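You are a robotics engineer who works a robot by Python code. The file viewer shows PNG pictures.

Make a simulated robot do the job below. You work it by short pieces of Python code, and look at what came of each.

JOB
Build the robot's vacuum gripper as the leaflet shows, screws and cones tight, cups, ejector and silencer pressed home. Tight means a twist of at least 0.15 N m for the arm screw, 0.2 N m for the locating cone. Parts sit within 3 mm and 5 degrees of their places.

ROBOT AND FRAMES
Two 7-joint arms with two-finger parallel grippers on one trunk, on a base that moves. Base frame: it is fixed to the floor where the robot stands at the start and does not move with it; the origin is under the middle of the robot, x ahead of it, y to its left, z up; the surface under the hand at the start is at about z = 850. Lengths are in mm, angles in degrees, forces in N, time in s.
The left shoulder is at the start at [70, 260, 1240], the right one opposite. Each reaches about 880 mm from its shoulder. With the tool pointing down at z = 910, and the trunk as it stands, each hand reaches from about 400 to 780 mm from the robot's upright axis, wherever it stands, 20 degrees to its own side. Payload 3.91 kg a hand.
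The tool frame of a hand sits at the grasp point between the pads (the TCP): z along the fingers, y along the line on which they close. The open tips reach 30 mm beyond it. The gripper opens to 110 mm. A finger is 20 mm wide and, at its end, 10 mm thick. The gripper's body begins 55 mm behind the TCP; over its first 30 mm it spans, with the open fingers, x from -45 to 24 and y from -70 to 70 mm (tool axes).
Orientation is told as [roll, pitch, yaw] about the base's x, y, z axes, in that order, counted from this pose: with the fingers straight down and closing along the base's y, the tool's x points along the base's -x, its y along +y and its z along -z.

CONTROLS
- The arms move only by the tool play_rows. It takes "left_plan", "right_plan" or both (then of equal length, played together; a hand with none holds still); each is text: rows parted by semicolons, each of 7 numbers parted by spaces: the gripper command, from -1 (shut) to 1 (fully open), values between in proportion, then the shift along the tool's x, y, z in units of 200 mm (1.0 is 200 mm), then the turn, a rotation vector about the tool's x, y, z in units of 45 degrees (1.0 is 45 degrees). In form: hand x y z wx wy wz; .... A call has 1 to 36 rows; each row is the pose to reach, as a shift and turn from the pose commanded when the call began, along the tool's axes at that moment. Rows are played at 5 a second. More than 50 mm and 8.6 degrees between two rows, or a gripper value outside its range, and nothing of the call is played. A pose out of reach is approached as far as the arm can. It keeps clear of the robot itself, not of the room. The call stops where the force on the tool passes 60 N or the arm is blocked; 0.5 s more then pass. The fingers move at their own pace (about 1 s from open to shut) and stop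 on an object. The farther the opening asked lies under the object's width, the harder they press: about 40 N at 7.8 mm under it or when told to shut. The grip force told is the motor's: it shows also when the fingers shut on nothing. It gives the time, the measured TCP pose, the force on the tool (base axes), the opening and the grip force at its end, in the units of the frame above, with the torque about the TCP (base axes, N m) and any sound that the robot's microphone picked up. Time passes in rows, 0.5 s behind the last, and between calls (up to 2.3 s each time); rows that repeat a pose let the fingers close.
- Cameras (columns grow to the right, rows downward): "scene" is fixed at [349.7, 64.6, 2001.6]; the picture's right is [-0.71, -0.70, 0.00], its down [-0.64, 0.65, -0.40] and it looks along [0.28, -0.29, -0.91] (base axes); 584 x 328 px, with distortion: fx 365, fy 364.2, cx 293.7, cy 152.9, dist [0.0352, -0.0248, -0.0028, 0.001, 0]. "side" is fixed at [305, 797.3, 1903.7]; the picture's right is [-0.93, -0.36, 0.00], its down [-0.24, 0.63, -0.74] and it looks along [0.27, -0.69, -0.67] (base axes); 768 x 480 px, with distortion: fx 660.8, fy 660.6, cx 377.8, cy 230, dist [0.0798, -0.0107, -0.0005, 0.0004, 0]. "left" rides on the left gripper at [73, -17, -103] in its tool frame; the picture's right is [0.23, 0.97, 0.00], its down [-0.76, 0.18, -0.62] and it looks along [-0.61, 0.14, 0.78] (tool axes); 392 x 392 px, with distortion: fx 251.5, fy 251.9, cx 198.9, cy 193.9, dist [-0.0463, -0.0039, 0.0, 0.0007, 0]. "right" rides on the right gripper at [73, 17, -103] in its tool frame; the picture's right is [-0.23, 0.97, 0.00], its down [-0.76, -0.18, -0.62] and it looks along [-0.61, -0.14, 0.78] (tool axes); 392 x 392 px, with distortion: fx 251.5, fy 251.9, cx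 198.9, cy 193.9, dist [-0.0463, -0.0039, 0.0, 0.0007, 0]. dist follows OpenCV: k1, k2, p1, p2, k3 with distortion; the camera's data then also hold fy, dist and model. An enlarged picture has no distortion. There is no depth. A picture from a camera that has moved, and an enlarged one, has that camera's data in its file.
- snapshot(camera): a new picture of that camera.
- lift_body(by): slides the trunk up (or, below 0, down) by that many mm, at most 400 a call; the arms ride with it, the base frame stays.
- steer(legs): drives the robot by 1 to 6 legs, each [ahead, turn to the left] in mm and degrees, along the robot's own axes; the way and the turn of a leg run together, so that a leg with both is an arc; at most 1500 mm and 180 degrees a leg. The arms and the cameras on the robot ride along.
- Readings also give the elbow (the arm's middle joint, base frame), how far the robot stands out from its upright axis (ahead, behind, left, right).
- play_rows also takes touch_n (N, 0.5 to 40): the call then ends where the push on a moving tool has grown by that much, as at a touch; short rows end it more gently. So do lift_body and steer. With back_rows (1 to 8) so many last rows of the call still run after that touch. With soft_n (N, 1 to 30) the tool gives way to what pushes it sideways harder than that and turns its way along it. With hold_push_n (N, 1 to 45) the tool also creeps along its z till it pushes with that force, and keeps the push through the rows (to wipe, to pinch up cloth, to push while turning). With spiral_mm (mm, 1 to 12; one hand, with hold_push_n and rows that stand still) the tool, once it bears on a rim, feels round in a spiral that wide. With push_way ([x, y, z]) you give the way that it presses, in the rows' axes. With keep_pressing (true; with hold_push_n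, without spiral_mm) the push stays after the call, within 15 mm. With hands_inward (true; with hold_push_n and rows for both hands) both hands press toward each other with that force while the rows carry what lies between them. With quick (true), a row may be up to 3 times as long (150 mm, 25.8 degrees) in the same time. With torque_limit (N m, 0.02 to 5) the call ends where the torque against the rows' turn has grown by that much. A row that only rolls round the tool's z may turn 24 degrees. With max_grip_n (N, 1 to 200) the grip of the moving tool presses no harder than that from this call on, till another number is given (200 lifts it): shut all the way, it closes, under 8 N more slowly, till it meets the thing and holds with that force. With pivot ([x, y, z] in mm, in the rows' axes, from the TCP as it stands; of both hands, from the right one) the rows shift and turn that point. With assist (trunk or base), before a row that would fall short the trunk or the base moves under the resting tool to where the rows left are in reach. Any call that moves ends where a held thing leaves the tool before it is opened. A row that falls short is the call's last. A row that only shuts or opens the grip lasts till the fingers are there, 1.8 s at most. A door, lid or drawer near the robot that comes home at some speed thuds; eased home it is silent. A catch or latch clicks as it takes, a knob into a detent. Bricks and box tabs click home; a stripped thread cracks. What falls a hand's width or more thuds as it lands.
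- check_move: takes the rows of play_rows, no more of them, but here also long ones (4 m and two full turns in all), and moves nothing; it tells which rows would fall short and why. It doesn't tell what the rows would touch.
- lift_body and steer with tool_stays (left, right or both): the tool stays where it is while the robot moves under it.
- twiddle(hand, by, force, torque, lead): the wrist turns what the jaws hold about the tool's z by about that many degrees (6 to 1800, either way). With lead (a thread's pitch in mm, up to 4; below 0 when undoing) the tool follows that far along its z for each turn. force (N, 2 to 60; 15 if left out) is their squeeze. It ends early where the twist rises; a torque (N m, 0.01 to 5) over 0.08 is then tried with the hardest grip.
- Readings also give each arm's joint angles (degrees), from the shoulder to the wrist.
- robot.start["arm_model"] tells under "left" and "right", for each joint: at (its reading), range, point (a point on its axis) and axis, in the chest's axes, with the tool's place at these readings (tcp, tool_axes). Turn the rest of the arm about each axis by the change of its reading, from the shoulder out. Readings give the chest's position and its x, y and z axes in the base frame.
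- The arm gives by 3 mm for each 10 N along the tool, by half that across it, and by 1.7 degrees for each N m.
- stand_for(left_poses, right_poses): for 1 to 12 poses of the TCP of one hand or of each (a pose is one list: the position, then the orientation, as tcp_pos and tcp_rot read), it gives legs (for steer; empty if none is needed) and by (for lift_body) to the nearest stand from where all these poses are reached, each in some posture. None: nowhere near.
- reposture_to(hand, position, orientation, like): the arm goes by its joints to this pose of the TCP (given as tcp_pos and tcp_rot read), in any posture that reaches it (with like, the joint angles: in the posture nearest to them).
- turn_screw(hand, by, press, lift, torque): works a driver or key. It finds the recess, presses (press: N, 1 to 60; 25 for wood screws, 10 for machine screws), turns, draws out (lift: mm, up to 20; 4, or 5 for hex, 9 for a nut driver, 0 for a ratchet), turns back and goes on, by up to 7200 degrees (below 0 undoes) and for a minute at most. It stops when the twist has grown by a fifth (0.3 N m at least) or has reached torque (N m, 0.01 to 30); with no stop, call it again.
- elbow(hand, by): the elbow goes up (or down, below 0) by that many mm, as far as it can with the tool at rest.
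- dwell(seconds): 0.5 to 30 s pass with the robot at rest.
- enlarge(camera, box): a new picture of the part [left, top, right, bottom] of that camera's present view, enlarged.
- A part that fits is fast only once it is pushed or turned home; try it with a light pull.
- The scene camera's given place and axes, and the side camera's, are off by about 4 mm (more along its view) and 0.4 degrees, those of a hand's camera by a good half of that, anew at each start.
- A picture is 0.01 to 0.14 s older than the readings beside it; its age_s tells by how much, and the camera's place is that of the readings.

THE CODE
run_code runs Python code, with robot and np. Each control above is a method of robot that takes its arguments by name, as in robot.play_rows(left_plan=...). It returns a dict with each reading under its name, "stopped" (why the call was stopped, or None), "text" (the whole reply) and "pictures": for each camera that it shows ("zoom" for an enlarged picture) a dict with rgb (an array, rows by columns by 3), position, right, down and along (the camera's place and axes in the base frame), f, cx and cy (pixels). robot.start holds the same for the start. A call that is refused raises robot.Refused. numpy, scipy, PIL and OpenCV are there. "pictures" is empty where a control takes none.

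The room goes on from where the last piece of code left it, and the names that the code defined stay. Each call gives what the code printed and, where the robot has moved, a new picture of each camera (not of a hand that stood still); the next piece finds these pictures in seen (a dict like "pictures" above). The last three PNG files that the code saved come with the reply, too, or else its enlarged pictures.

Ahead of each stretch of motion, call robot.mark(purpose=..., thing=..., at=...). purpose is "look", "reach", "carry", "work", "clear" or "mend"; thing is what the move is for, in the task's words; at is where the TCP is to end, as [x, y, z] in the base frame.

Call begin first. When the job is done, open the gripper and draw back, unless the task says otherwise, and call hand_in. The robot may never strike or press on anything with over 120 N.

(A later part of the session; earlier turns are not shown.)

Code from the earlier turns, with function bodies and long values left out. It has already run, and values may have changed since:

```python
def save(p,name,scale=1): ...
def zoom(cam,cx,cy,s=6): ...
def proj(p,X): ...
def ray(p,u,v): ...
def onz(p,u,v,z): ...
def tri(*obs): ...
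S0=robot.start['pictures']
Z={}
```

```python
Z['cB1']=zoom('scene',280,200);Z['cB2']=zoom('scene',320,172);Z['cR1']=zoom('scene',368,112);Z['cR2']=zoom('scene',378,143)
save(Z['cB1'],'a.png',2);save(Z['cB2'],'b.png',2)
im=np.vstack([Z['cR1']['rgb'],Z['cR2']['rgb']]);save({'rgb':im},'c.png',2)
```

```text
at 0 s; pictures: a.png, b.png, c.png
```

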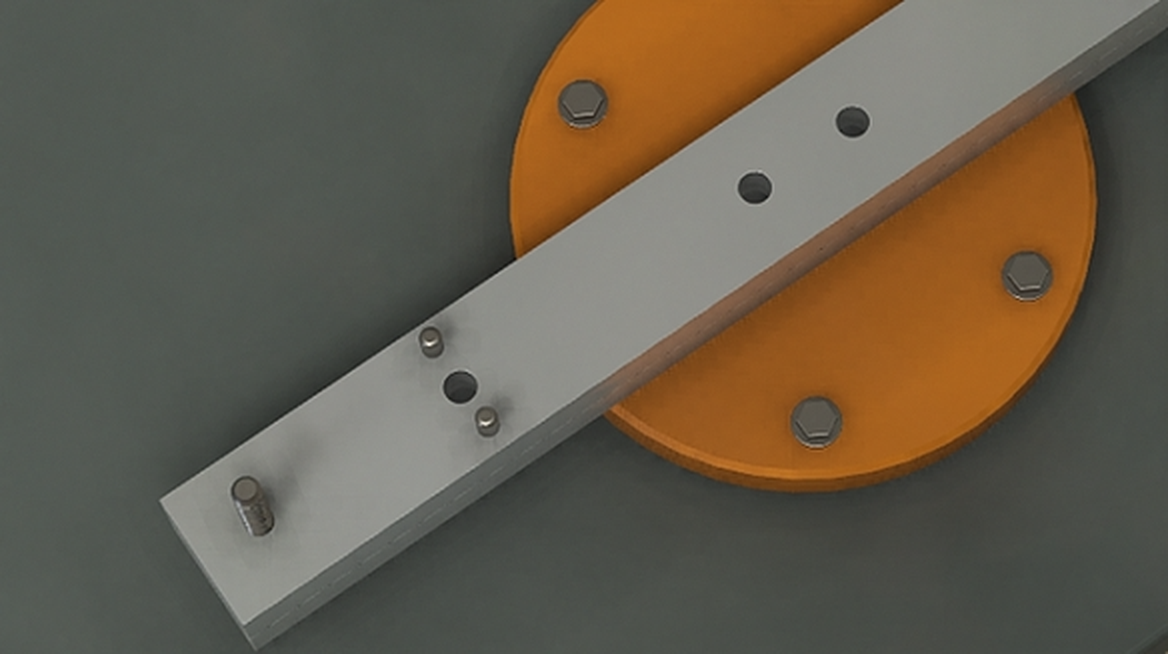

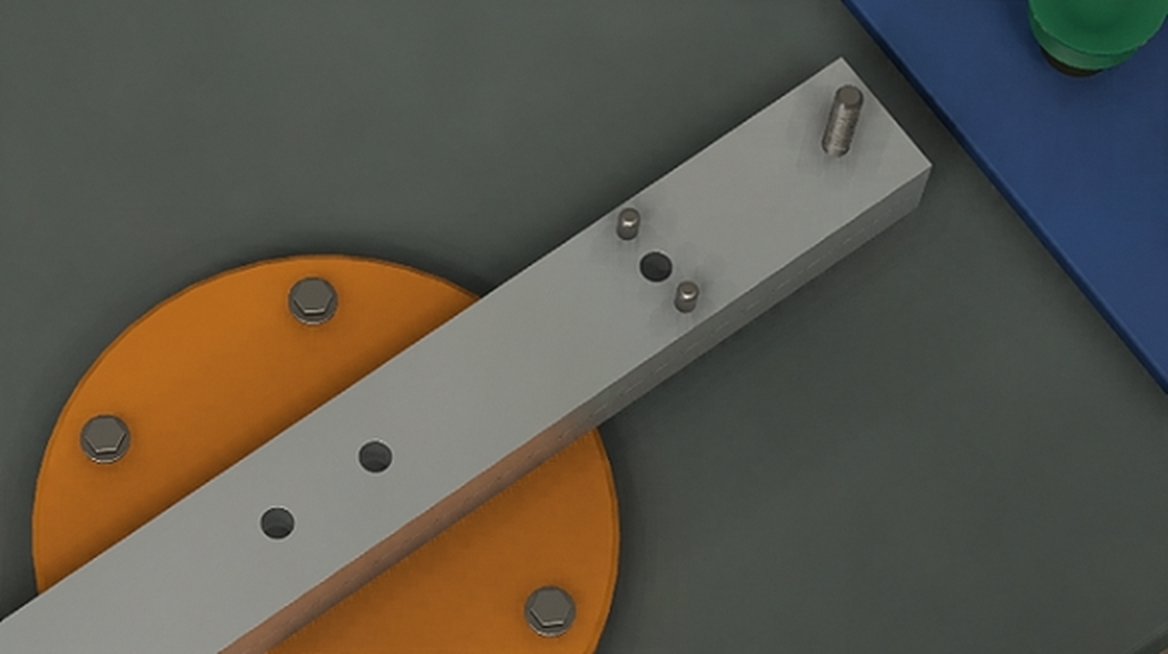

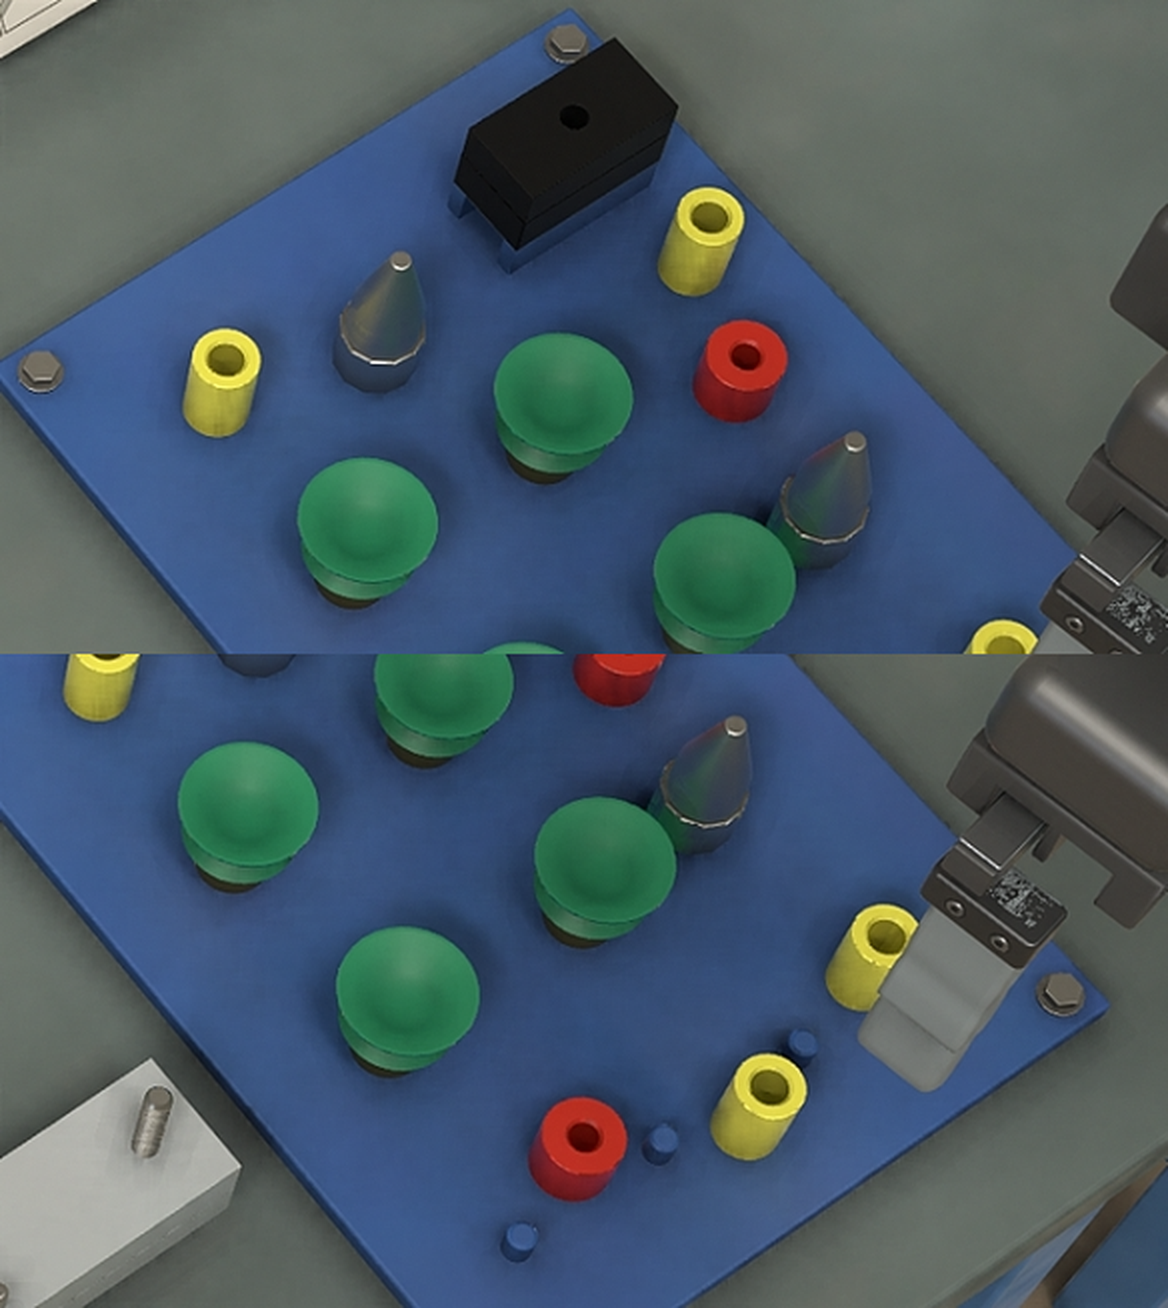

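```python
Z['r0a']=zoom('right',175,145,2.6);Z['r0b']=zoom('right',325,140,3);Z['l0a']=zoom('left',125,205,3);Z['l0b']=zoom('left',255,225,4)
save(Z['r0a'],'a.png',2.5);save(Z['r0b'],'b.png',2.5)
save({'rgb':np.hstack([Z['l0a']['rgb'],Z['l0b']['rgb']])},'c.png',2)
for k in ['r0a','l0a']:print({a:(v if a!='rgb' else v.shape) for a,v in Z[k].items()})
```

```text
{'position': array([ 346.5, -457. , 1269.1]), 'right': array([ 0.23,  0.97, -0.  ]), 'down': array([ 0.76, -0.18,  0.62]), 'along': array([ 0.61, -0.14, -0.78]), 'f': 641.7, 'cx': 258.8, 'cy': 323.5, 'age_s': 0.043, 'rgb': (392, 392, 3)}
{'position': array([ 238.5,  -73.4, 1262.2]), 'right': array([-0.23,  0.97,  0.  ]), 'down': array([0.76, 0.18, 0.62]), 'along': array([ 0.61,  0.14, -0.78]), 'f': 738.1, 'cx': 417.2, 'cy': 162.5, 'age_s': 0.029, 'rgb': (392, 392, 3)}
at 0 s; pictures: a.png, b.png, c.png
```

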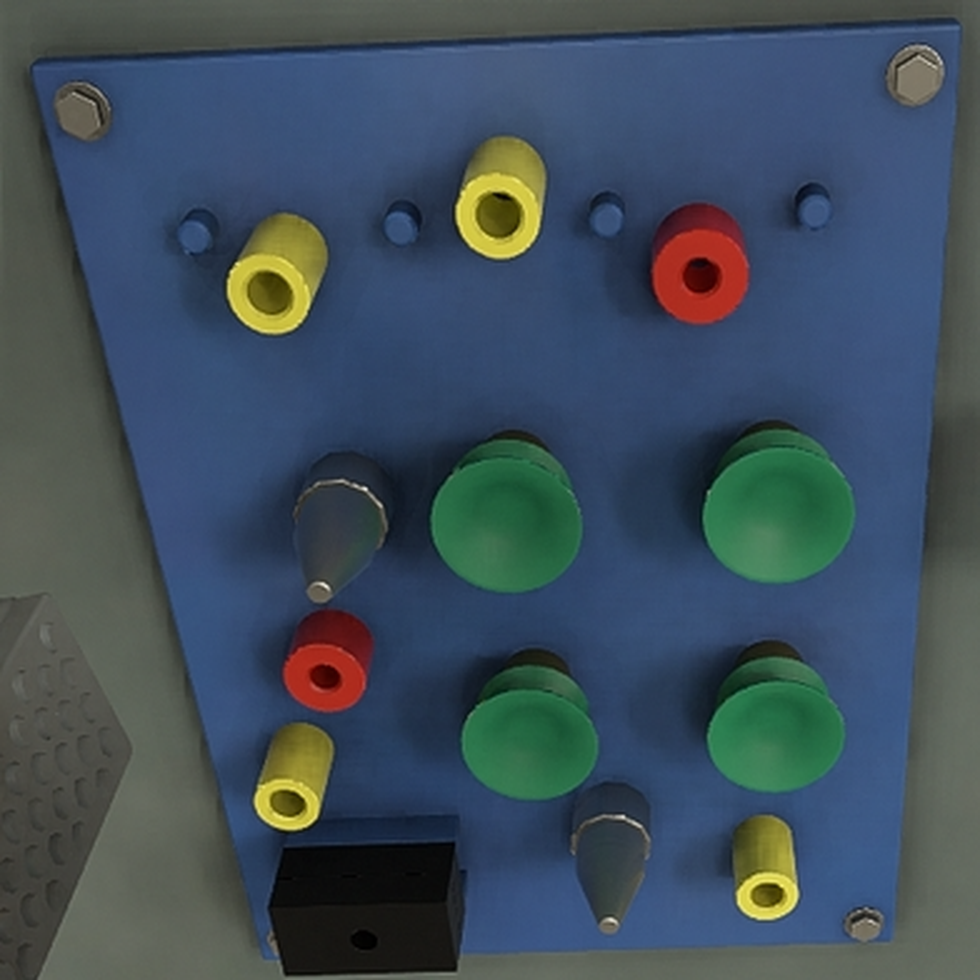

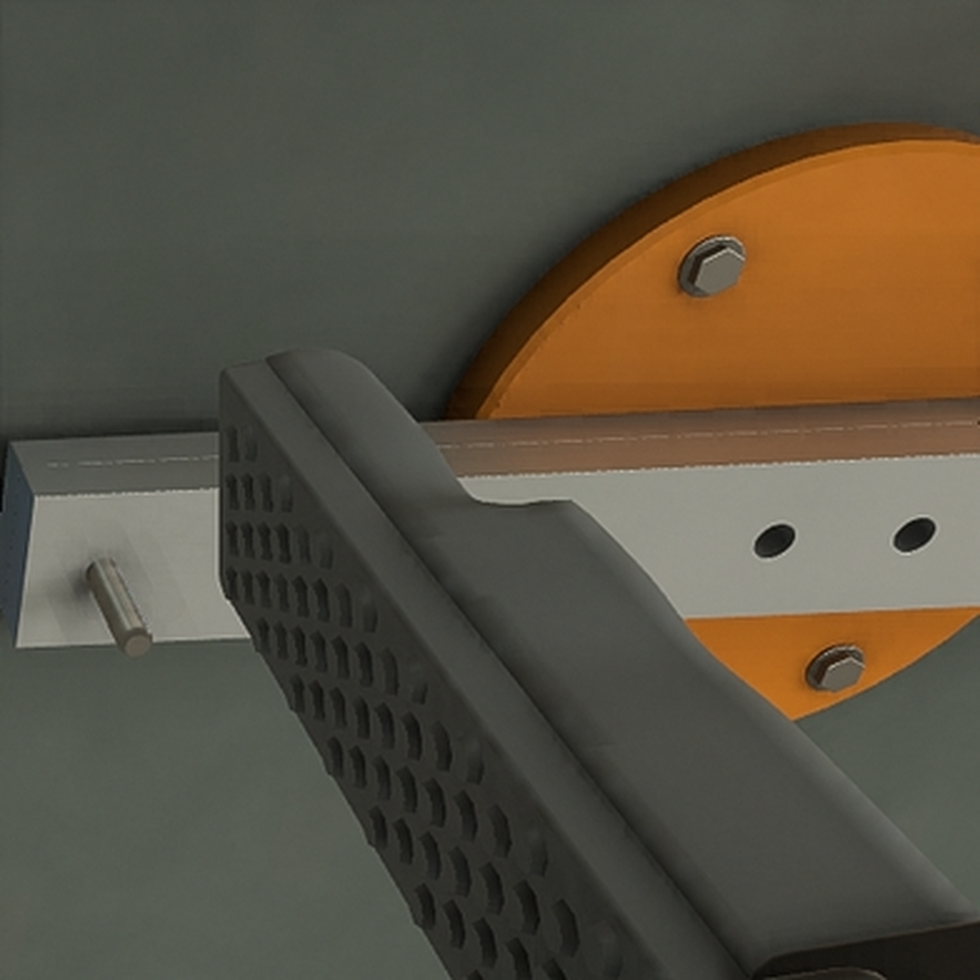

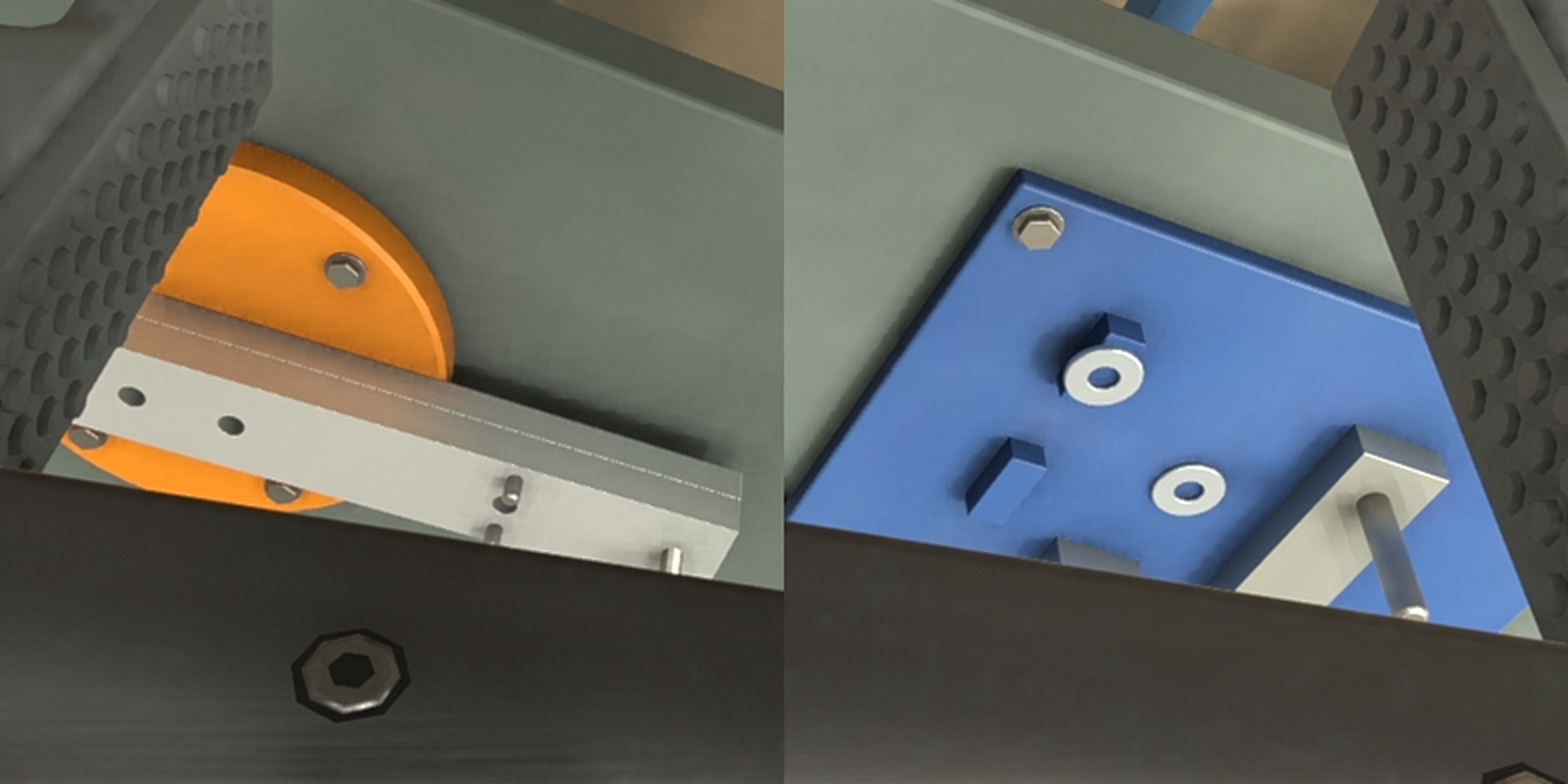

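```python
from scipy.spatial.transform import Rotation as Rot
from scipy.optimize import least_squares
OBS=[]
def add(key,s,d,du=0,dv=0,sig=1.0):
    for n,(U,V) in d.items(): OBS.append((key,n,(U-du)/s,(V-dv)/s,sig))
add('sL1',1.5,dict(A1fs=(494,108),A2fs=(608,437),A1hf=(823,395),A1h=(870,421),A1hn=(918,446),sil=(743,40),S1=(1014,230),bLfl=(39,627),A1fl=(421,248),A2fl=(528,577),Kfr=(365,327),Knr=(556,413),Kfl=(154,569),Knl=(351,659),K6=(335,579)))
add('sL2',1.5,dict(S1=(209,47),S2=(441,166),A1hf=(18,213),A1h=(66,239),A1hn=(113,265),A1ns=(421,313),A1nr=(542,425),A1nl=(460,526),A2hf=(150,558),A2h=(201,587),A2hn=(251,615),W1=(918,482),W2=(618,612),bb1=(660,330),bb2=(769,385),bb3=(739,425),bb4=(630,370)))
add('sL3',1.5,dict(A2ns=(897,329),A2nr=(1022,438),A2nl=(936,550),A2hf=(462,203),A2h=(513,231),A2hn=(564,260),W2=(933,257)))
add('cL1',2,dict(A1fs=(503,120),A2fs=(447,487),A1hf=(701,422),A1h=(724,463),A1hn=(748,504),sil=(730,111),S1=(865,370),S2=(982,566),bLfl=(88,381),A1fl=(478,150),A2fl=(423,505),Kfr=(401,218),Knr=(501,362),Kfl=(165,383),Knl=(265,533),K6=(269,467)))
add('cL2',2,dict(A1ns=(598,387),A1nr=(726,440),A1nl=(622,507),A2hf=(391,438),A2h=(415,481),A2hn=(439,525),S2=(720,208),bb1=(860,382),bb2=(915,474),bb3=(877,499),bb4=(822,406)))
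add('cL3',2,dict(W2=(599,241),W1=(856,240),A2ns=(434,421),A2nr=(568,460),A2nl=(460,533),bLnr=(1066,267)))
add('sB1',1.5,dict(TL=(312,417),HL=(452,349),PLf=(404,298),PLn=(502,340),EL=(649,107),ER=(713,29),BLf=(196,540),BLn=(349,609),ffl=(412,149),fnl=(808,315),fnr=(941,140)))
add('sB2',1.5,dict(TR=(782,29),HR=(664,262),PRf=(621,216),PRn=(712,251),ER=(488,479),EL=(425,557),BRf=(736,67),BRn=(871,117),ffr=(329,431),ffl=(188,597),fnr=(716,588)))
add('cB1',2,dict(TL=(246,489),HL=(460,387),PLf=(430,337),PLn=(486,416),EL=(754,187),ER=(852,121),BLf=(160,500),BLn=(245,625),ffl=(583,101),fnl=(817,418),fnr=(1027,273)))
add('cB2',2,dict(TR=(850,96),HR=(656,266),PRf=(630,217),PRn=(688,291),ER=(375,456),EL=(277,523),BRf=(842,57),BRn=(931,166),ffr=(313,297),ffl=(105,436),fnr=(550,608)))
add('sR',1.5,dict(EJ=(361,87),EJ1=(361,27),EJ2=(449,57),EJ3=(361,151),EJ4=(272,119),Y1=(149,351),Y2=(521,141),Y3=(989,355),Y4=(961,483),R1=(614,238),R2=(817,580),N1=(279,201),N2=(768,212),C1=(360,414),C2=(478,283),C3=(709,363),C4=(596,499)))
add('cR1',2,dict(EJ=(574,117),EJ1=(615,38),EJ2=(678,105),EJ3=(531,199),EJ4=(469,129),Y1=(226,358),Y2=(710,216),R1=(746,355),N1=(400,260),N2=(855,440),C1=(368,521),C2=(563,395),C3=(724,578),bRfl=(39,369)))
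add('cR2',2,dict(C4=(408,993),Y3=(887,936),Y4=(770,1086),R2=(585,1136),bRnr=(1063,991)),dv=654)
add('r0a',2.5,dict(Y3=(269,292),Y4=(498,214),R2=(701,275),N2=(318,591),C3=(506,524),C4=(778,514),R1=(324,676),Y2=(287,801),C2=(529,744),C1=(776,737),N1=(608,924),Y1=(767,893),EJ=(364,939),bRnr=(78,114),bRfl=(865,925)))
add('r0b',2.5,dict(TR=(137,644),ER=(774,540),EL=(913,534),fnr=(718,272),ffr=(842,673),BRn=(35,496),BRf=(15,647)))
add('l0a',2,dict(fnl=(343,272),ER=(131,396),EL=(230,425),BLn=(738,531)))
add('l0b',2,dict(bLnr=(1038,230),W1=(1104,376),W2=(1188,490),A2nr=(1366,452),A2nl=(1447,481)),du=784)
CAMOF=lambda k:{'s':'side','c':'scene','r':'right','l':'left'}[k[0]]
cams=['scene','side','left','right']
E={c:np.zeros(6) for c in cams}
def corr(p,e):
    R=np.array([p['right'],p['down'],p['along']]).T
    U,_,Vt=np.linalg.svd(R);R=U@Vt
    R2=R@Rot.from_rotvec(np.radians(e[3:6])).as_matrix()
    q=dict(p);q['position']=np.asarray(p['position'])+R@e[:3];q['right'],q['down'],q['along']=R2.T
    return q
LEVEL=[['A1hf','A1h','A1hn','A2hf','A2h','A2hn','A1fl','A2fl','A1nr','A1nl','A2nr','A2nl'],['HL','HR','EL','ER','BLf','BLn','BRf','BRn'],['Y1','Y2','Y3','Y4'],['C1','C2','C3','C4'],['R1','R2'],['N1','N2'],['S1','S2'],['bLfl','bLnr','bRfl','bRnr'],['TL','TR'],['A1fs','A2fs','A1ns','A2ns'],['ffl','ffr','fnl','fnr'],['PLf','PLn','PRf','PRn']]
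EXTRA=[]
def bundle(show=True):
    global P,E
    cnt={}
    for o in OBS: cnt.setdefault(o[1],set()).add(o[0])
    names=sorted(cnt);ix={n:i for i,n in enumerate(names)}
    keys=sorted(set(o[0] for o in OBS))
    X0=np.array([tri(*[(corr(Z[o[0]],E[CAMOF(o[0])]),o[2],o[3]) for o in OBS if o[1]==n])[0] for n in names])
    by={k:(np.array([ix[o[1]] for o in OBS if o[0]==k]),np.array([[o[2],o[3]] for o in OBS if o[0]==k]),np.array([o[4] for o in OBS if o[0]==k])) for k in keys}
    # each hand pose has its own small reading error
    poses=sorted(set(tuple(np.round(Z[k]['position'],1)) for k in keys if k[0] in 'lr'));pi={p:i for i,p in enumerate(poses)}
    n0=24+6*len(poses)
    def res(x,parts=False):
        e=x[:24].reshape(4,6);pe=x[24:n0].reshape(-1,6);X=x[n0:].reshape(-1,3);r=[];pp={}
        for k in keys:
            ee=e[cams.index(CAMOF(k))]
            if k[0] in 'lr': ee=ee+pe[pi[tuple(np.round(Z[k]['position'],1))]]
            d=(proj(corr(Z[k],ee),X[by[k][0]])-by[k][1]);pp[k]=d;r.append((d/(0.6*by[k][2][:,None])).ravel())
        if parts: return pp
        for i in range(4):
            s=np.array([3,3,5,.3,.3,.3])*(1 if i<2 else .6);r.append(e[i]/s)
        r.append((pe/np.array([.3,.3,.3,.06,.06,.06])).ravel())
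        for g in LEVEL:
            zz=X[[ix[n] for n in g if n in ix],2];r.append((zz-zz.mean())/0.3)
        for n,ax,val,s in EXTRA: r.append([(X[ix[n],ax]-val)/s])
        return np.concatenate(r)
    x0=np.concatenate([np.concatenate([E[c] for c in cams]),np.zeros(6*len(poses)),X0.ravel()])
    s=least_squares(res,x0,loss='soft_l1',f_scale=2,max_nfev=30)
    E={c:s.x[6*i:6*i+6] for i,c in enumerate(cams)};P=dict(zip(names,s.x[n0:].reshape(-1,3)))
    if show:
        print(E)
        pp=res(s.x,True);print({k:round(float(np.sqrt((v**2).mean())),2) for k,v in pp.items()})
        print('pose err',s.x[24:n0].reshape(-1,6))
bundle()
for n in P: print(n,P[n],end='; ')
```

```text
{'scene': array([-0.02,  0.94, -0.33,  0.02, -0.15,  0.22]), 'side': array([-3.6 ,  2.26, -0.59,  0.22,  0.05,  0.06]), 'left': array([-1.24, -1.86,  0.34,  0.2 ,  0.05, -0.1 ]), 'right': array([-0.49,  0.08,  0.4 , -0.11, -0.01, -0.02])}
{'cB1': 0.31, 'cB2': 0.31, 'cL1': 0.25, 'cL2': 0.41, 'cL3': 0.24, 'cR1': 0.24, 'cR2': 0.32, 'l0a': 0.61, 'l0b': 0.27, 'r0a': 0.28, 'r0b': 28.35, 'sB1': 0.28, 'sB2': 0.31, 'sL1': 0.18, 'sL2': 0.26, 'sL3': 0.18, 'sR': 0.18}
pose err [[-0.03 -0.05  0.    0.02  0.01 -0.01]
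 [-0.02  0.    0.   -0.01 -0.   -0.  ]]
A1fl [910.97 121.25 863.36]; A1fs [891.79 109.56 906.12]; A1h [795.04 127.92 863.43]; A1hf [808.02 125.36 863.42]; A1hn [782.19 130.32 863.43]; A1nl [684.02 164.13 863.35]; A1nr [678.57 134.98 863.32]; A1ns [698.21 146.11 906.17]; A2fl [843.08 190.37 863.37]; A2fs [823.76 178.69 906.07]; A2h [727.1  196.82 863.44]; A2hf [740.04 194.43 863.47]; A2hn [714.29 199.3  863.48]; A2nl [616.37 232.9  863.42]; A2nr [610.59 203.91 863.48]; A2ns [630.27 215.12 906.31]; BLf [658.73 -26.59 891.37]; BLn [619.18 -19.77 891.49]; BRf [ 591.14 -402.68  891.56]; BRn [ 551.76 -395.21  891.63]; C1 [ 625.2  -483.95  887.79]; C2 [ 611.6  -555.    887.64]; C3 [ 540.46 -541.4   887.75]; C4 [ 553.91 -470.44  887.81]; EJ [ 668.2  -625.35  895.71]; EJ1 [ 677.34 -655.69  895.45]; EJ2 [ 648.7  -650.9   894.79]; EJ3 [ 659.06 -595.14  894.84]; EJ4 [ 687.88 -600.61  895.33]; EL [ 608.28 -195.34  891.56]; ER [ 602.52 -226.98  891.65]; HL [ 625.02 -102.29  891.63]; HR [ 585.8  -320.18  891.58]; K6 [875.34 211.32 873.55]; Kfl [916.9  218.27 865.62]; Kfr [908.82 147.09 866.69]; Knl [865.42 223.39 866.15]; Knr [857.97 152.37 866.34]; N1 [ 669.24 -545.26  907.7 ]; N2 [ 538.04 -590.42  907.6 ]; PLf [ 637.81 -104.5   901.84]; PLn [ 612.06 -100.03  901.86]; PRf [ 598.49 -322.14  901.77]; PRn [ 572.71 -317.28  901.84]; R1 [ 585.32 -612.19  871.4 ]; R2 [ 492.38 -478.34  871.55]; S1 [779.29  85.77 887.  ]; S2 [718.    97.14 887.1 ]; TL [636.11 -41.09 925.85]; TR [ 574.65 -381.12  925.76]; W1 [599.43 119.77 862.95]; W2 [647.66 165.81 853.78]; Y1 [ 691.55 -498.64  881.28]; Y2 [ 620.95 -635.91  881.22]; Y3 [ 469.   -582.17  881.3 ]; Y4 [ 463.6  -521.88  881.29]; bLfl [937.63 233.75 854.74]; bLnr [558.63  87.46 854.65]; bRfl [ 737.64 -470.2   854.59]; bRnr [ 424.69 -619.51  854.64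]; bb1 [666.35 101.51 860.06]; bb2 [638.7  106.72 860.66]; bb3 [641.05 117.6  859.39]; bb4 [668.76 112.33 858.51]; ffl [ 665.83 -185.93  865.82]; ffr [ 653.04 -254.58  866.42]; fnl [ 557.1  -166.74  865.73]; fnr [ 544.75 -235.85  865.82]; sil [855.41  66.29 897.23];
at 0 s; pictures: none, as the robot has not moved
```

```python
OBS[:]=[(o[0],'ffl',*o[2:]) if (o[0]=='r0b' and o[1]=='ffr') else o for o in OBS]
bundle()
def cc(p,cam): return corr(p,E[cam])
U=(P['TL']-P['TR']);U[2]=0;U/=np.linalg.norm(U);Vv=U.copy();Uu=np.array([Vv[1],-Vv[0],0]);O=(P['HL']+P['HR'])/2
print('beam yaw',np.degrees(np.arctan2(Uu[1],Uu[0])),O)
uv=lambda X:np.array([(X-O)@Uu,(X-O)@Vv,X[2]])
for n in ['TL','TR','HL','HR','EL','ER','PLf','PLn','PRf','PRn','BLf','BLn','A1h','A2h','W1','W2','S1','S2','sil','EJ','Y1','Y2','Y3','Y4','R1','R2','N1','N2','C1','C2','C3','C4']: print(n,uv(P[n]),end='; ')
sc=cc(S0['scene'],'scene');sd=cc(S0['side'],'side')
print('\nedge',[uv(onz(sc,*q,845)) for q in [(250,284),(330,226),(380,191)]],[uv(onz(sd,*q,845)) for q in [(400,415),(500,265)]])
print('leaflet',uv(onz(sc,296,103,845)),uv(onz(sc,384,49,845)), tri((sc,268,26),(sd,302,77)))
def pose(n,dz,yaw=-10.3): 
    X=P[n] if isinstance(n,str) else n
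    return [float(X[0]),float(X[1]),float(dz),0,0,yaw]
LP=[pose('A1h',885),pose('A2h',885),pose('W1',885),pose('sil',915),pose('HR',925),pose('HR',1000),pose('HL',925),pose(O,1000),pose('sil',1000)]
RP=[pose('EJ',905),pose('Y3',900),pose('Y4',900),pose('TL',945),pose('TL',1020),pose(P['HL']+98.5*Uu,950),pose(P['HL']+98.5*Uu,1020),pose(P['HL']-98.5*Uu,950),pose(P['HR']-98.5*Uu,950)]
print(robot.stand_for(left_poses=LP,right_poses=RP))
```

```text
{'scene': array([ 0.4 ,  1.06, -0.21,  0.02, -0.16,  0.24]), 'side': array([-2.86,  0.89,  0.76,  0.22,  0.06,  0.08]), 'left': array([-0.99, -1.05, -0.9 ,  0.13,  0.06, -0.11]), 'right': array([ 0.59,  0.63, -1.54, -0.13,  0.05, -0.02])}
{'cB1': 0.3, 'cB2': 0.21, 'cL1': 0.25, 'cL2': 0.41, 'cL3': 0.23, 'cR1': 0.24, 'cR2': 0.32, 'l0a': 0.57, 'l0b': 0.26, 'r0a': 0.27, 'r0b': 0.23, 'sB1': 0.26, 'sB2': 0.28, 'sL1': 0.18, 'sL2': 0.26, 'sL3': 0.18, 'sR': 0.17}
pose err [[-0.03 -0.03 -0.01  0.01  0.01 -0.01]
 [ 0.02  0.02 -0.01 -0.01  0.01 -0.  ]]
beam yaw -10.274131617729335 [ 604.42 -210.31  894.88]
TL [ -0.05 172.32 928.97]; TR [  -0.05 -172.12  928.89]; HL [ -0.09 110.35 894.9 ]; HR [   0.09 -110.35  894.86]; EL [ -0.06  16.16 894.89]; ER [ -0.09 -15.91 894.96]; PLf [ 12.87 110.42 905.03]; PLn [-13.19 110.23 905.04]; PRf [  12.9  -110.06  904.96]; PRn [ -13.25 -109.86  905.02]; BLf [ 19.56 190.59 894.64]; BLn [-20.45 190.25 894.75]; A1h [125.89 366.35 866.79]; A2h [ 47.   421.9  866.79]; W1 [-64.57 323.64 866.25]; W2 [-25.44 377.39 857.16]; S1 [117.92 322.19 890.27]; S2 [ 55.77 322.48 890.36]; sil [196.04 316.6  900.5 ]; EJ [ 134.98 -394.9   899.13]; Y1 [ 135.45 -266.57  884.65]; Y2 [  90.55 -413.7   884.6 ]; Y3 [ -68.01 -388.01  884.64]; Y4 [ -84.   -329.87  884.61]; R1 [  51.41 -396.78  874.78]; R2 [ -63.49 -282.06  874.88]; N1 [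 121.83 -316.24  911.  ]; N2 [   1.15 -383.83  910.88]; C1 [  67.77 -263.95  891.12]; C2 [  67.03 -336.05  890.97]; C3 [  -5.15 -335.35  891.06]; C4 [  -4.55 -263.38  891.11]; 
edge [array([-154.88,  288.06,  845.  ]), array([-154.79,  -13.08,  845.  ]), array([-157.57, -218.66,  845.  ])] [array([-155.77,  342.79,  845.  ]), array([-156.7 , -108.53,  845.  ])]
leaflet [ 279.51 -189.22  845.  ] [ 279.67 -613.35  845.  ] (array([ 987.42, -465.48, 1114.95]), [0.16, 0.16])
{'stopped': None, 'text': 'legs: None\nby: None', 'legs': None, 'by': None, 'pictures': {}}
at 0 s; pictures: scene, side
```

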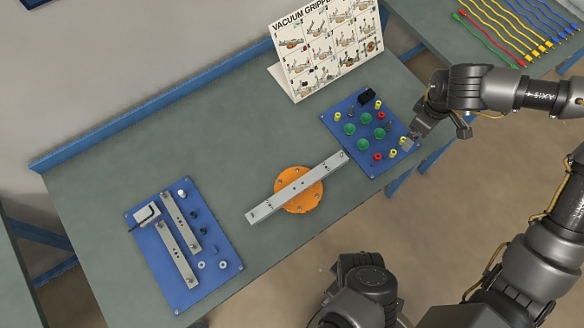

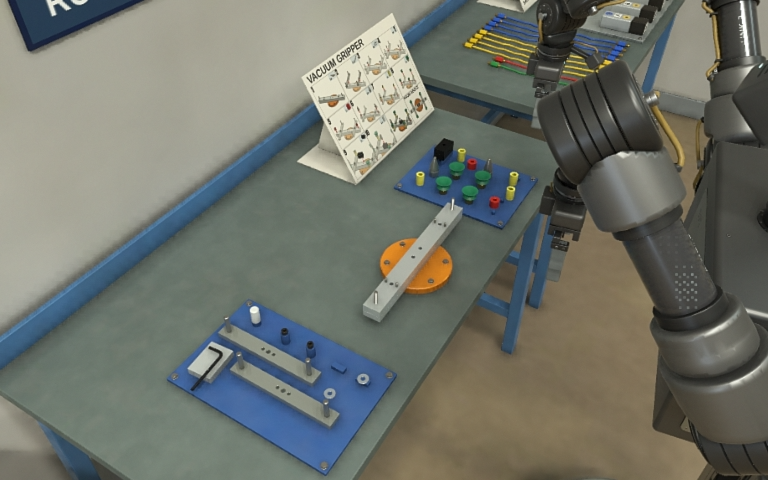

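```python
AM=robot.start['arm_model']
def fk(h,q):
    m=AM[h];R=np.eye(3);t=np.zeros(3);pts=[]
    for i in range(7):
        a=np.array(m['axis'][i]);a=a/np.linalg.norm(a);p=np.array(m['point'][i])
        pts.append((R@p+t,R@a))
        Ri=Rot.from_rotvec(a*np.radians(q[i]-m['at'][i])).as_matrix()
        t=t+R@(p-Ri@p);R=R@Ri
    return R@np.array(m['tcp'])+t,R@np.array(m['tool_axes']).T,pts
R0=np.diag([-1.,1,-1])
def rpy2R(rpy): return Rot.from_euler('xyz',rpy,degrees=True).as_matrix()@R0
def R2rpy(R): return Rot.from_matrix(R@R0.T).as_euler('xyz',degrees=True)
def ik(h,pos,R,q0,margin=3,n=80):
    rg=np.array(AM[h]['range']);lo=rg[:,0]+margin;hi=rg[:,1]-margin;q=np.clip(np.array(q0,float),lo,hi)
    for it in range(n):
        p,Rc,pts=fk(h,q);e=np.concatenate([pos-p,200*Rot.from_matrix(R@Rc.T).as_rotvec()])
        if np.linalg.norm(e)<.3: break
        J=np.array([np.concatenate([np.cross(a,p-o),200*a]) for o,a in pts]).T
        free=np.ones(7,bool)
        for k in range(3):
            Jf=J*free;dq=np.degrees(Jf.T@np.linalg.solve(Jf@Jf.T+100*np.eye(6),e))
            bad=((q<=lo)&(dq<0))|((q>=hi)&(dq>0))
            if not bad.any():break
            free&=~bad
        q=np.clip(q+dq*min(1,12/max(1e-6,abs(dq).max())),lo,hi)
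    return q,np.linalg.norm(e)
q0={'left':AM['left']['at'],'right':AM['right']['at']}
def test(D,v0,head,cz,show=False):
    B=O-D*Uu+v0*Vv;B[2]=cz;Rb=Rot.from_euler('z',head,degrees=True).as_matrix();out=[]
    for h,L in (('left',LP),('right',RP)):
        for ps in L:
            q,e=ik(h,Rb.T@(np.array(ps[:3])-B),Rb.T@rpy2R(ps[3:]),q0[h]);out.append(e)
            if show: print(h,np.round(ps[:3]),np.round(q),round(e,1))
    return np.round(out).astype(int)
for D in (520,490,460):
  for cz in (1239,1160,1080):
    print(D,cz,test(D,0,-10.3,cz))
test(480,0,-10.3,1200,True)
```

```text
520 1239 [149 141  69 155  19  12  18   0 152  82   0  11 328 305 303 280 267 110]
520 1160 [147 139  65 152  12   9  12   0 155  49   0   0 304 289 278 263 246  94]
520 1080 [148 141  65 154   9  10  11   0 159  35   0   0 289 282 261 306 236  89]
490 1239 [139 131  60 145  10   4   7   0 142  65   0   5 323 300 295 272 266 109]
490 1160 [134 129  54 142   3   1   1   0 144  32   0   0 300 286 269 255 245  99]
490 1080 [135 131  53 144   1   2   0   0 150  17   0   0 285 281 253 296 237  96]
460 1239 [126 122  50 135   2   0   0   0 132  49   0   2 320 298 288 264 267 111]
460 1160 [124 119  42 132   0   0   0   0 135  15   0   1 297 283 262 248 247 105]
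460 1080 [125 122  41 134   0   0   0   0 141   0   0   4 283 278 247 288 240 105]
left [794. 128. 885.] [ 111.   22. -144.  103.  -53.   -6. -169.] 131.2
left [726. 196. 885.] [ 112.   31. -144.  118.  -62.  -16. -169.] 126.4
left [599. 120. 885.] [  98.   41. -114.  135.  -81.  -15. -169.] 53.0
left [854.  66. 915.] [ 114.   21. -144.   95.  -41.    1. -169.] 139.3
left [ 585. -319.  925.] [ 108.  -20. -121.   78.  -56.   23. -169.] 3.7
left [ 585. -319. 1000.] [ 118.  -20. -120.   79.  -55.   33. -168.] 0.1
left [ 624. -102.  925.] [ 121.    1. -144.  110.  -32.   14. -169.] 0.1
left [ 604. -210. 1000.] [ 124.   -7. -128.  100.  -43.   27. -164.] 0.0
left [ 854.   66. 1000.] [ 124.   22. -144.   98.  -41.    8. -169.] 139.5
right [ 667. -623.  905.] [-63. 144.  28.  88. -38.  20. 142.] 40.4
right [ 468. -580.  900.] [-55. 136.  21. 124. -42.   0. 154.] 0.0
right [ 463. -520.  900.] [-58. 143.  26. 130. -41.  -4. 167.] 0.1
right [635. -41. 945.] [-63. 144.  57. 133. -21.  -8. 169.] 308.8
right [ 635.  -41. 1020.] [-63. 144.  67. 131. -29.  -3. 169.] 290.7
right [ 721. -119.  950.] [-63. 144.  52. 121. -18.  -1. 169.] 277.8
right [ 721. -119. 1020.] [-63. 144.  60. 117. -23.   7. 169.] 259.5
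right [527. -84. 950.] [-63. 144.  55. 140. -23. -10. 169.] 254.4
right [ 488. -301.  950.] [-63. 144.  51. 134. -40.   2. 169.] 103.0
at 0 s; pictures: none, as the robot has not moved
```

```python
rng=np.random.default_rng(0)
def marg(h,q):
    rg=np.array(AM[h]['range']);return np.minimum(q-rg[:,0],rg[:,1]-q)
def allik(h,pos,R,n=30):
    rg=np.array(AM[h]['range']);S=[]
    for i in range(n):
        q,e=ik(h,pos,R,rng.uniform(rg[:,0],rg[:,1]),n=50)
        if e<.5:S.append(q)
    return S
def stand(D,v0,head,cz):
    B=O-D*Uu+v0*Vv;B[2]=cz;return B,Rot.from_euler('z',head,degrees=True).as_matrix()
B,Rb=stand(480,0,-10.3,1239)
import time;t=time.time()
for h,ps in [('left',LP[0]),('left',LP[4]),('right',RP[0]),('right',RP[5])]:
    S=allik(h,Rb.T@(np.array(ps[:3])-B),Rb.T@rpy2R(ps[3:]),24)
    print(h,np.round(ps))
    for q in sorted(S,key=lambda q:q[0]): print('   ',np.round(q),round(marg(h,q).min()),'elbow',np.round(fk(h,q)[2][3][0]))
print(time.time()-t)
```

```text
left [794. 128. 885.   0.   0. -10.]
    [  84.  -13.   98.   65.   79.   -1. -142.] 5 elbow [443. 205. -41.]
    [ 101.   -5.  140.   75.   44.   22. -164.] 7 elbow [446. 245.  51.]
    [ 102.   28. -144.   75.  -45.   22.  141.] 3 elbow [411. 420.  49.]
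    [ 103.   -4.  144.   76.   40.   23. -167.] 3 elbow [445. 252.  58.]
left [ 585. -319.  925.    0.    0.  -10.]
right [ 667. -623.  905.    0.    0.  -10.]
    [ 85.  36. -95.  60. -81.   1. 114.] 3 elbow [ 392. -458.  -31.]
    [  88.   36. -104.   62.  -76.    6.  117.] 8 elbow [ 394. -457.  -16.]
    [  89.   -8.  105.   62.   76.    6. -145.] 8 elbow [ 448. -236.  -15.]
    [  92.   35. -114.   64.  -71.   11.  121.] 13 elbow [ 396. -454.    2.]
    [  94.   35. -118.   65.  -68.   14.  123.] 16 elbow [ 397. -452.    9.]
    [  97.   34. -125.   67.  -63.   17.  126.] 21 elbow [ 399. -448.   21.]
right [ 721. -119.  950.    0.    0.  -10.]
6.658412933349609
at 0 s; pictures: none, as the robot has not moved
```

```python
def fkv(h,Q):
    m=AM[h];N=len(Q);R=np.tile(np.eye(3),(N,1,1));t=np.zeros((N,3));Os=[];As=[]
    for i in range(7):
        a=np.array(m['axis'][i]);a=a/np.linalg.norm(a);p=np.array(m['point'][i])
        Os.append(R@p+t);As.append(R@a)
        Ri=Rot.from_rotvec(np.outer(np.radians(Q[:,i]-m['at'][i]),a)).as_matrix()
        t=t+np.einsum('nij,nj->ni',R,p-Ri@p);R=R@Ri
    return R@np.array(m['tcp'])+t,R@np.array(m['tool_axes']).T,np.stack(Os,1),np.stack(As,1)
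def ikv(h,pos,Q,R=None,margin=8,n=60):
    rg=np.array(AM[h]['range']);lo=rg[:,0]+margin;hi=rg[:,1]-margin;lo[3]=max(lo[3],25);Q=np.clip(Q,lo,hi)
    for it in range(n):
        p,Rc,Os,As=fkv(h,Q)
        if R is None: er=np.cross(Rc[:,:,2],[0,0,-1.]);
        else: er=Rot.from_matrix(R@Rc.transpose(0,2,1)).as_rotvec()
        e=np.concatenate([pos-p,200*er],1)
        J=np.concatenate([np.cross(As,p[:,None]-Os),200*As],2).transpose(0,2,1)
        if R is None: J[:,5]=0
        free=np.ones(Q.shape,bool)
        for k in range(2):
            Jf=J*free[:,None];dq=np.degrees((Jf.transpose(0,2,1)@np.linalg.solve(Jf@Jf.transpose(0,2,1)+200*np.eye(6),e[...,None]))[...,0])
            free&=~(((Q<=lo)&(dq<0))|((Q>=hi)&(dq>0)))
        Q=np.clip(Q+dq*np.minimum(1,15/np.maximum(1e-6,abs(dq).max(1)))[:,None],lo,hi)
    err=np.linalg.norm(e,axis=1)+(Rc[:,2,2]>0)*1e3
    return Q,err
xs=np.arange(300,801,50);ys=np.arange(-300,601,50)
seeds={'A(j3<0)':[115,5,-120,90,-55,20,0],'B(j3>0)':[105,0,120,90,55,20,0],'C(low)':[40,20,0,90,0,-60,0],'D':[0,130,0,100,60,30,0]}
for z in (-320,-220):
  G=np.array([[x,y,z] for x in xs for y in ys],float)
  res={k:ikv('left',G,np.tile(s,(len(G),1)).astype(float),margin=5)[1].reshape(len(xs),len(ys))<1 for k,s in seeds.items()}
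  print('z',z,'ys',ys)
  for i,x in enumerate(xs): print(x,' '.join(''.join(k[0] if res[k][i,j] else '.' for k in seeds) for j in range(len(ys))))
```

```text
z -320 ys [-300 -250 -200 -150 -100  -50    0   50  100  150  200  250  300  350
  400  450  500  550  600]
300 .... .... .... .... .... A... A... A... A... .... .... .... .... .... .... AB.D AB.D AB.D AB.D
350 .... .... .... .... A... A... A... A... A... A... A... A... A... AB.D AB.D AB.D AB.D AB.D AB.D
400 .... .... .... .... A... A... A... A... A... A... A... A... A... AB.D AB.D AB.D AB.D AB.D AB.D
450 .... .... .... .... A... A... A... A... A... A... A... A... A... AB.. AB.D AB.D AB.D AB.D AB.D
500 .... .... .... .... A... A... A... A... A... A... A... A... A... AB.. AB.. AB.D AB.D AB.D AB.D
550 .... .... .... .... .... A... A... A... A... A... A... A... AB.. AB.. AB.. AB.. AB.. AB.. AB..
600 .... .... .... .... .... .... A... A... A... A... A... A... AB.. AB.. AB.. AB.. AB.. AB.. ABC.
650 .... .... .... .... .... .... .... A... A... A... A... AB.. AB.. AB.. AB.. AB.. ABC. ..C. ..C.
700 .... .... .... .... .... .... .... ..C. ..C. ..C. ABC. ABC. ABC. ABC. ..C. ..C. ..C. .... ....
750 .... .... .... .... .... .... .... .... .... .... .... .... .... .... .... .... .... .... ....
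800 .... .... .... .... .... .... .... .... .... .... .... .... .... .... .... .... .... .... ....
z -220 ys [-300 -250 -200 -150 -100  -50    0   50  100  150  200  250  300  350
  400  450  500  550  600]
300 .... .... .... .... .... A... A... A... .... .... .... .... .... .... .... .... .B.D .B.D .B.D
350 .... .... .... .... A... A... A... A... A... .... .... .... .... .... AB.. AB.D .B.D .B.D .B.D
400 .... .... .... .... A... A... A... A... A... A... A... A... A..D AB.D AB.D AB.D AB.. .B.D .B.D
450 .... .... .... .... A... A... A... A... A... A... A... A... A..D AB.D AB.D AB.D AB.D AB.D AB.D
500 .... .... .... .... A... A... A... A... A... A... A... A... A... AB.D AB.D AB.D AB.D AB.D AB.D
550 .... .... .... .... .... A... A... A... A... A... A... A... AB.. AB.. AB.D AB.D AB.D AB.D AB.D
600 .... .... .... .... .... .... A... A... A... A... A... A... AB.. AB.. AB.. AB.. AB.. AB.. AB..
650 .... .... .... .... .... .... .... A... A... A... A... AB.. AB.. AB.. AB.. AB.. AB.. ..C. ..C.
700 .... .... .... .... .... .... .... ..C. ..C. .... AB.. AB.. AB.. .B.. .... ..C. ..C. .... ....
750 .... .... .... .... .... .... .... .... .... .... ..C. ..C. ..C. ..C. .... .... .... .... ....
800 .... .... .... .... .... .... .... .... .... .... .... .... .... .... .... .... .... .... ....
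at 0 s; pictures: none, as the robot has not moved
```

```python
from scipy.interpolate import RegularGridInterpolator as RGI
xs=np.arange(260,741,20);ys=np.arange(-200,641,30);zs=np.array([-480,-410,-340,-270,-200,-130])
G=np.array([[x,y,z] for x in xs for y in ys for z in zs],float)
M=np.full(len(G),-3.);Q=np.tile(seeds['A(j3<0)'],(len(G),1)).astype(float)
t=time.time();act=np.arange(len(G))
for mg in (0,2,4,6,8,10,13,16):
    Qn,e=ikv('left',G[act],Q[act],margin=mg,n=40 if mg==0 else 20);ok=e<1
    Q[act]=Qn;act=act[ok];M[act]=mg
Mi=RGI((xs,ys,zs),M.reshape(len(xs),len(ys),len(zs)),bounds_error=False,fill_value=-5)
print(time.time()-t)
def uvp(n,z): q=uv(P[n]);return [q[0],q[1],z]
ph1=np.array([uvp('A1h',888),uvp('A2h',888),uvp('A1h',960),uvp('A2h',960),uvp('W1',890),uvp('W1',960),uvp('W2',885),uvp('S1',915),uvp('S2',915),uvp('HR',930),uvp('HR',990),uvp('HL',930)])
ph2=np.array([uvp('EJ',910),uvp('Y4',890),uvp('Y4',970),uvp('Y2',890),uvp('R2',890),uvp('R2',960),uvp('TL',930),uvp('TL',1010),[98,110,945],[98,110,1020],[-98,110,945],[-98,-110,1020]])
ph3=np.array([uvp('sil',905),uvp('sil',1000),[0,0,970],[0,0,1020]])
def sc_(ph,D,v0,hd,cz,mir=False):
    X=ph[:,0]+D;Y=ph[:,1]-v0;c,s=np.cos(np.radians(hd)),np.sin(np.radians(hd))
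    return Mi(np.stack([X*c+Y*s,(-X*s+Y*c)*(-1 if mir else 1),ph[:,2]-cz],1))
for v0 in (0,45,90):
  for D in (460,480,500,520):
    row=[]
    for ph,mir in ((ph1,False),(ph2,True),(ph3,False)):
        b=max((round(sc_(ph,D,v0,hd,cz,mir).min(),1),hd,cz) for hd in range(-34,35,2) for cz in (1160,1200,1240,1280,1320))
        row.append(b)
    print(v0,D,row)
print(uv(np.array([-1,-2.8,0])))
```

```text
7.273662567138672
0 460 [(np.float64(11.2), -6, 1320), (np.float64(3.4), 10, 1320), (np.float64(16.0), 2, 1280)]
0 480 [(np.float64(12.9), -8, 1320), (np.float64(5.4), 10, 1320), (np.float64(16.0), -4, 1280)]
0 500 [(np.float64(14.5), -10, 1320), (np.float64(7.5), 12, 1320), (np.float64(16.0), -6, 1280)]
0 520 [(np.float64(15.7), -14, 1320), (np.float64(9.2), 14, 1320), (np.float64(16.0), -12, 1280)]
45 460 [(np.float64(8.4), -10, 1320), (np.float64(5.2), 4, 1320), (np.float64(16.0), -4, 1320)]
45 480 [(np.float64(10.4), -12, 1320), (np.float64(7.1), 6, 1320), (np.float64(16.0), -4, 1280)]
45 500 [(np.float64(11.7), -14, 1320), (np.float64(9.4), 8, 1320), (np.float64(16.0), -8, 1280)]
45 520 [(np.float64(13.5), -16, 1320), (np.float64(10.9), 10, 1320), (np.float64(16.0), -10, 1280)]
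90 460 [(np.float64(5.6), -14, 1320), (np.float64(6.7), 0, 1320), (np.float64(16.0), -10, 1320)]
90 480 [(np.float64(7.1), -16, 1320), (np.float64(9.0), 2, 1320), (np.float64(16.0), -10, 1320)]
90 500 [(np.float64(9.5), -18, 1320), (np.float64(10.6), 4, 1320), (np.float64(16.0), -8, 1280)]
90 520 [(np.float64(11.2), -20, 1320), (np.float64(12.3), 6, 1320), (np.float64(16.0), -12, 1280)]
[-632.72   96.21    0.  ]
at 0 s; pictures: none, as the robot has not moved
```

```python
for v0 in (45,70,90):
  for D in (520,540,560,580,600):
    row=[]
    for ph,mir in ((ph1,False),(ph2,True),(ph3,False)):
        row.append([max((float(round(sc_(ph,D,v0,hd,cz,mir).min(),1)),hd) for hd in range(-40,41,2)) for cz in (1240,1280,1320,1360)])
    print(v0,D,row)
```

```text
45 520 [[(10.8, -12), (12.4, -14), (13.5, -16), (15.4, -18)], [(9.5, 8), (9.2, 8), (10.9, 10), (11.2, 12)], [(14.4, -14), (16.0, -10), (16.0, -16), (16.0, -16)]]
45 540 [[(13.3, -16), (14.7, -16), (15.1, -18), (15.7, -20)], [(11.2, 10), (11.0, 10), (12.6, 12), (13.4, 14)], [(13.5, -18), (16.0, -18), (16.0, -20), (16.0, -20)]]
45 560 [[(13.4, -16), (15.1, -18), (16.0, -20), (15.9, -22)], [(10.0, 12), (12.9, 14), (14.2, 14), (14.0, 16)], [(12.6, -22), (14.7, -22), (15.6, -22), (16.0, -28)]]
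45 580 [[(13.4, -18), (14.7, -18), (16.0, -22), (16.0, -22)], [(10.0, 14), (12.8, 16), (11.5, 16), (7.0, 16)], [(11.3, -24), (13.4, -24), (15.1, -26), (14.2, -30)]]
45 600 [[(13.4, -18), (14.9, -20), (16.0, -22), (16.0, -24)], [(7.0, 16), (5.5, 16), (2.7, 16), (-1.5, 16)], [(10.2, -30), (13.4, -30), (13.6, -30), (7.1, -30)]]
70 520 [[(9.6, -14), (11.0, -16), (12.1, -18), (15.1, -20)], [(10.0, 6), (10.2, 6), (11.2, 8), (11.3, 10)], [(14.7, -14), (16.0, -12), (16.0, -16), (16.0, -16)]]
70 540 [[(11.1, -16), (13.5, -18), (13.9, -20), (15.4, -22)], [(10.1, 8), (12.0, 8), (13.3, 10), (13.2, 12)], [(14.3, -16), (16.0, -16), (16.0, -22), (16.0, -22)]]
70 560 [[(13.3, -18), (14.7, -20), (15.3, -22), (15.7, -26)], [(10.0, 12), (13.4, 12), (13.4, 14), (9.1, 14)], [(12.9, -20), (15.2, -20), (15.6, -24), (16.0, -28)]]
70 580 [[(13.4, -20), (14.5, -22), (16.0, -24), (16.0, -26)], [(9.1, 14), (7.7, 14), (5.0, 14), (0.4, 14)], [(11.8, -24), (13.9, -24), (15.1, -28), (16.0, -34)]]
70 600 [[(12.8, -20), (14.3, -22), (16.0, -26), (16.0, -26)], [(0.2, 14), (-1.2, 14), (-3.0, 14), (-3.0, 14)], [(10.4, -30), (13.4, -32), (15.0, -32), (10.9, -32)]]
90 520 [[(8.1, -16), (9.0, -18), (11.2, -20), (14.7, -24)], [(10.8, 4), (10.6, 4), (12.3, 6), (13.0, 8)], [(14.7, -12), (16.0, -12), (16.0, -14), (16.0, -14)]]
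90 540 [[(10.2, -18), (11.6, -20), (12.8, -22), (15.1, -24)], [(11.2, 6), (12.6, 8), (12.9, 8), (11.3, 12)], [(14.2, -18), (16.0, -14), (16.0, -20), (16.0, -22)]]
90 560 [[(12.7, -20), (13.8, -22), (14.7, -24), (15.6, -26)], [(9.6, 10), (10.9, 12), (8.7, 12), (2.3, 12)], [(13.4, -24), (16.0, -24), (16.0, -24), (16.0, -24)]]
90 580 [[(13.0, -22), (14.3, -24), (16.0, -26), (15.9, -28)], [(2.7, 12), (0.6, 12), (-2.3, 12), (-2.7, 12)], [(12.1, -26), (14.0, -26), (15.3, -26), (16.0, -32)]]
90 600 [[(12.4, -22), (14.4, -24), (16.0, -28), (15.9, -30)], [(-2.6, 12), (-2.8, 12), (-3.0, 12), (-3.0, 12)], [(11.0, -28), (13.4, -28), (15.1, -32), (13.4, -34)]]
at 0 s; pictures: none, as the robot has not moved
```

```python
for h in ('left','right'):
    print(h,S0[h]['position'],robot.start[h+'_tcp_pos'])
    for i in range(2):
        r=robot.snapshot(camera=h);p=r['pictures'][h];print(p['position'],np.round(p['right'],4).tolist(),np.round(p['along'],4).tolist())
print(r.keys(),r['text'])
r=robot.check_move(left_plan='1 0 0 0.5 0 0 0');print(r)
```

```text
left [ 238.5  -73.4 1262.2] [310.5, -57.2, 1159.6]
[ 238.5  -73.4 1262.2] [-0.2281, 0.9736, 0.0016] [0.6052, 0.143, -0.7832]
[ 238.5  -73.4 1262.2] [-0.2281, 0.9736, 0.0016] [0.6052, 0.143, -0.7832]
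right [ 346.5 -457.  1269.1] [421.1, -473.4, 1168.6]
[ 346.5 -457.  1269.1] [0.2268, 0.9739, -0.0008] [0.6065, -0.1419, -0.7823]
[ 346.5 -457.  1269.1] [0.2268, 0.9739, -0.0008] [0.6065, -0.1419, -0.7823]
dict_keys(['stopped', 'text', 'taken', 'pictures']) taken
{'stopped': None, 'text': 'every row is in reach', 'every row is in reach': '', 'pictures': {}}
at 0 s; pictures: scene, side
```

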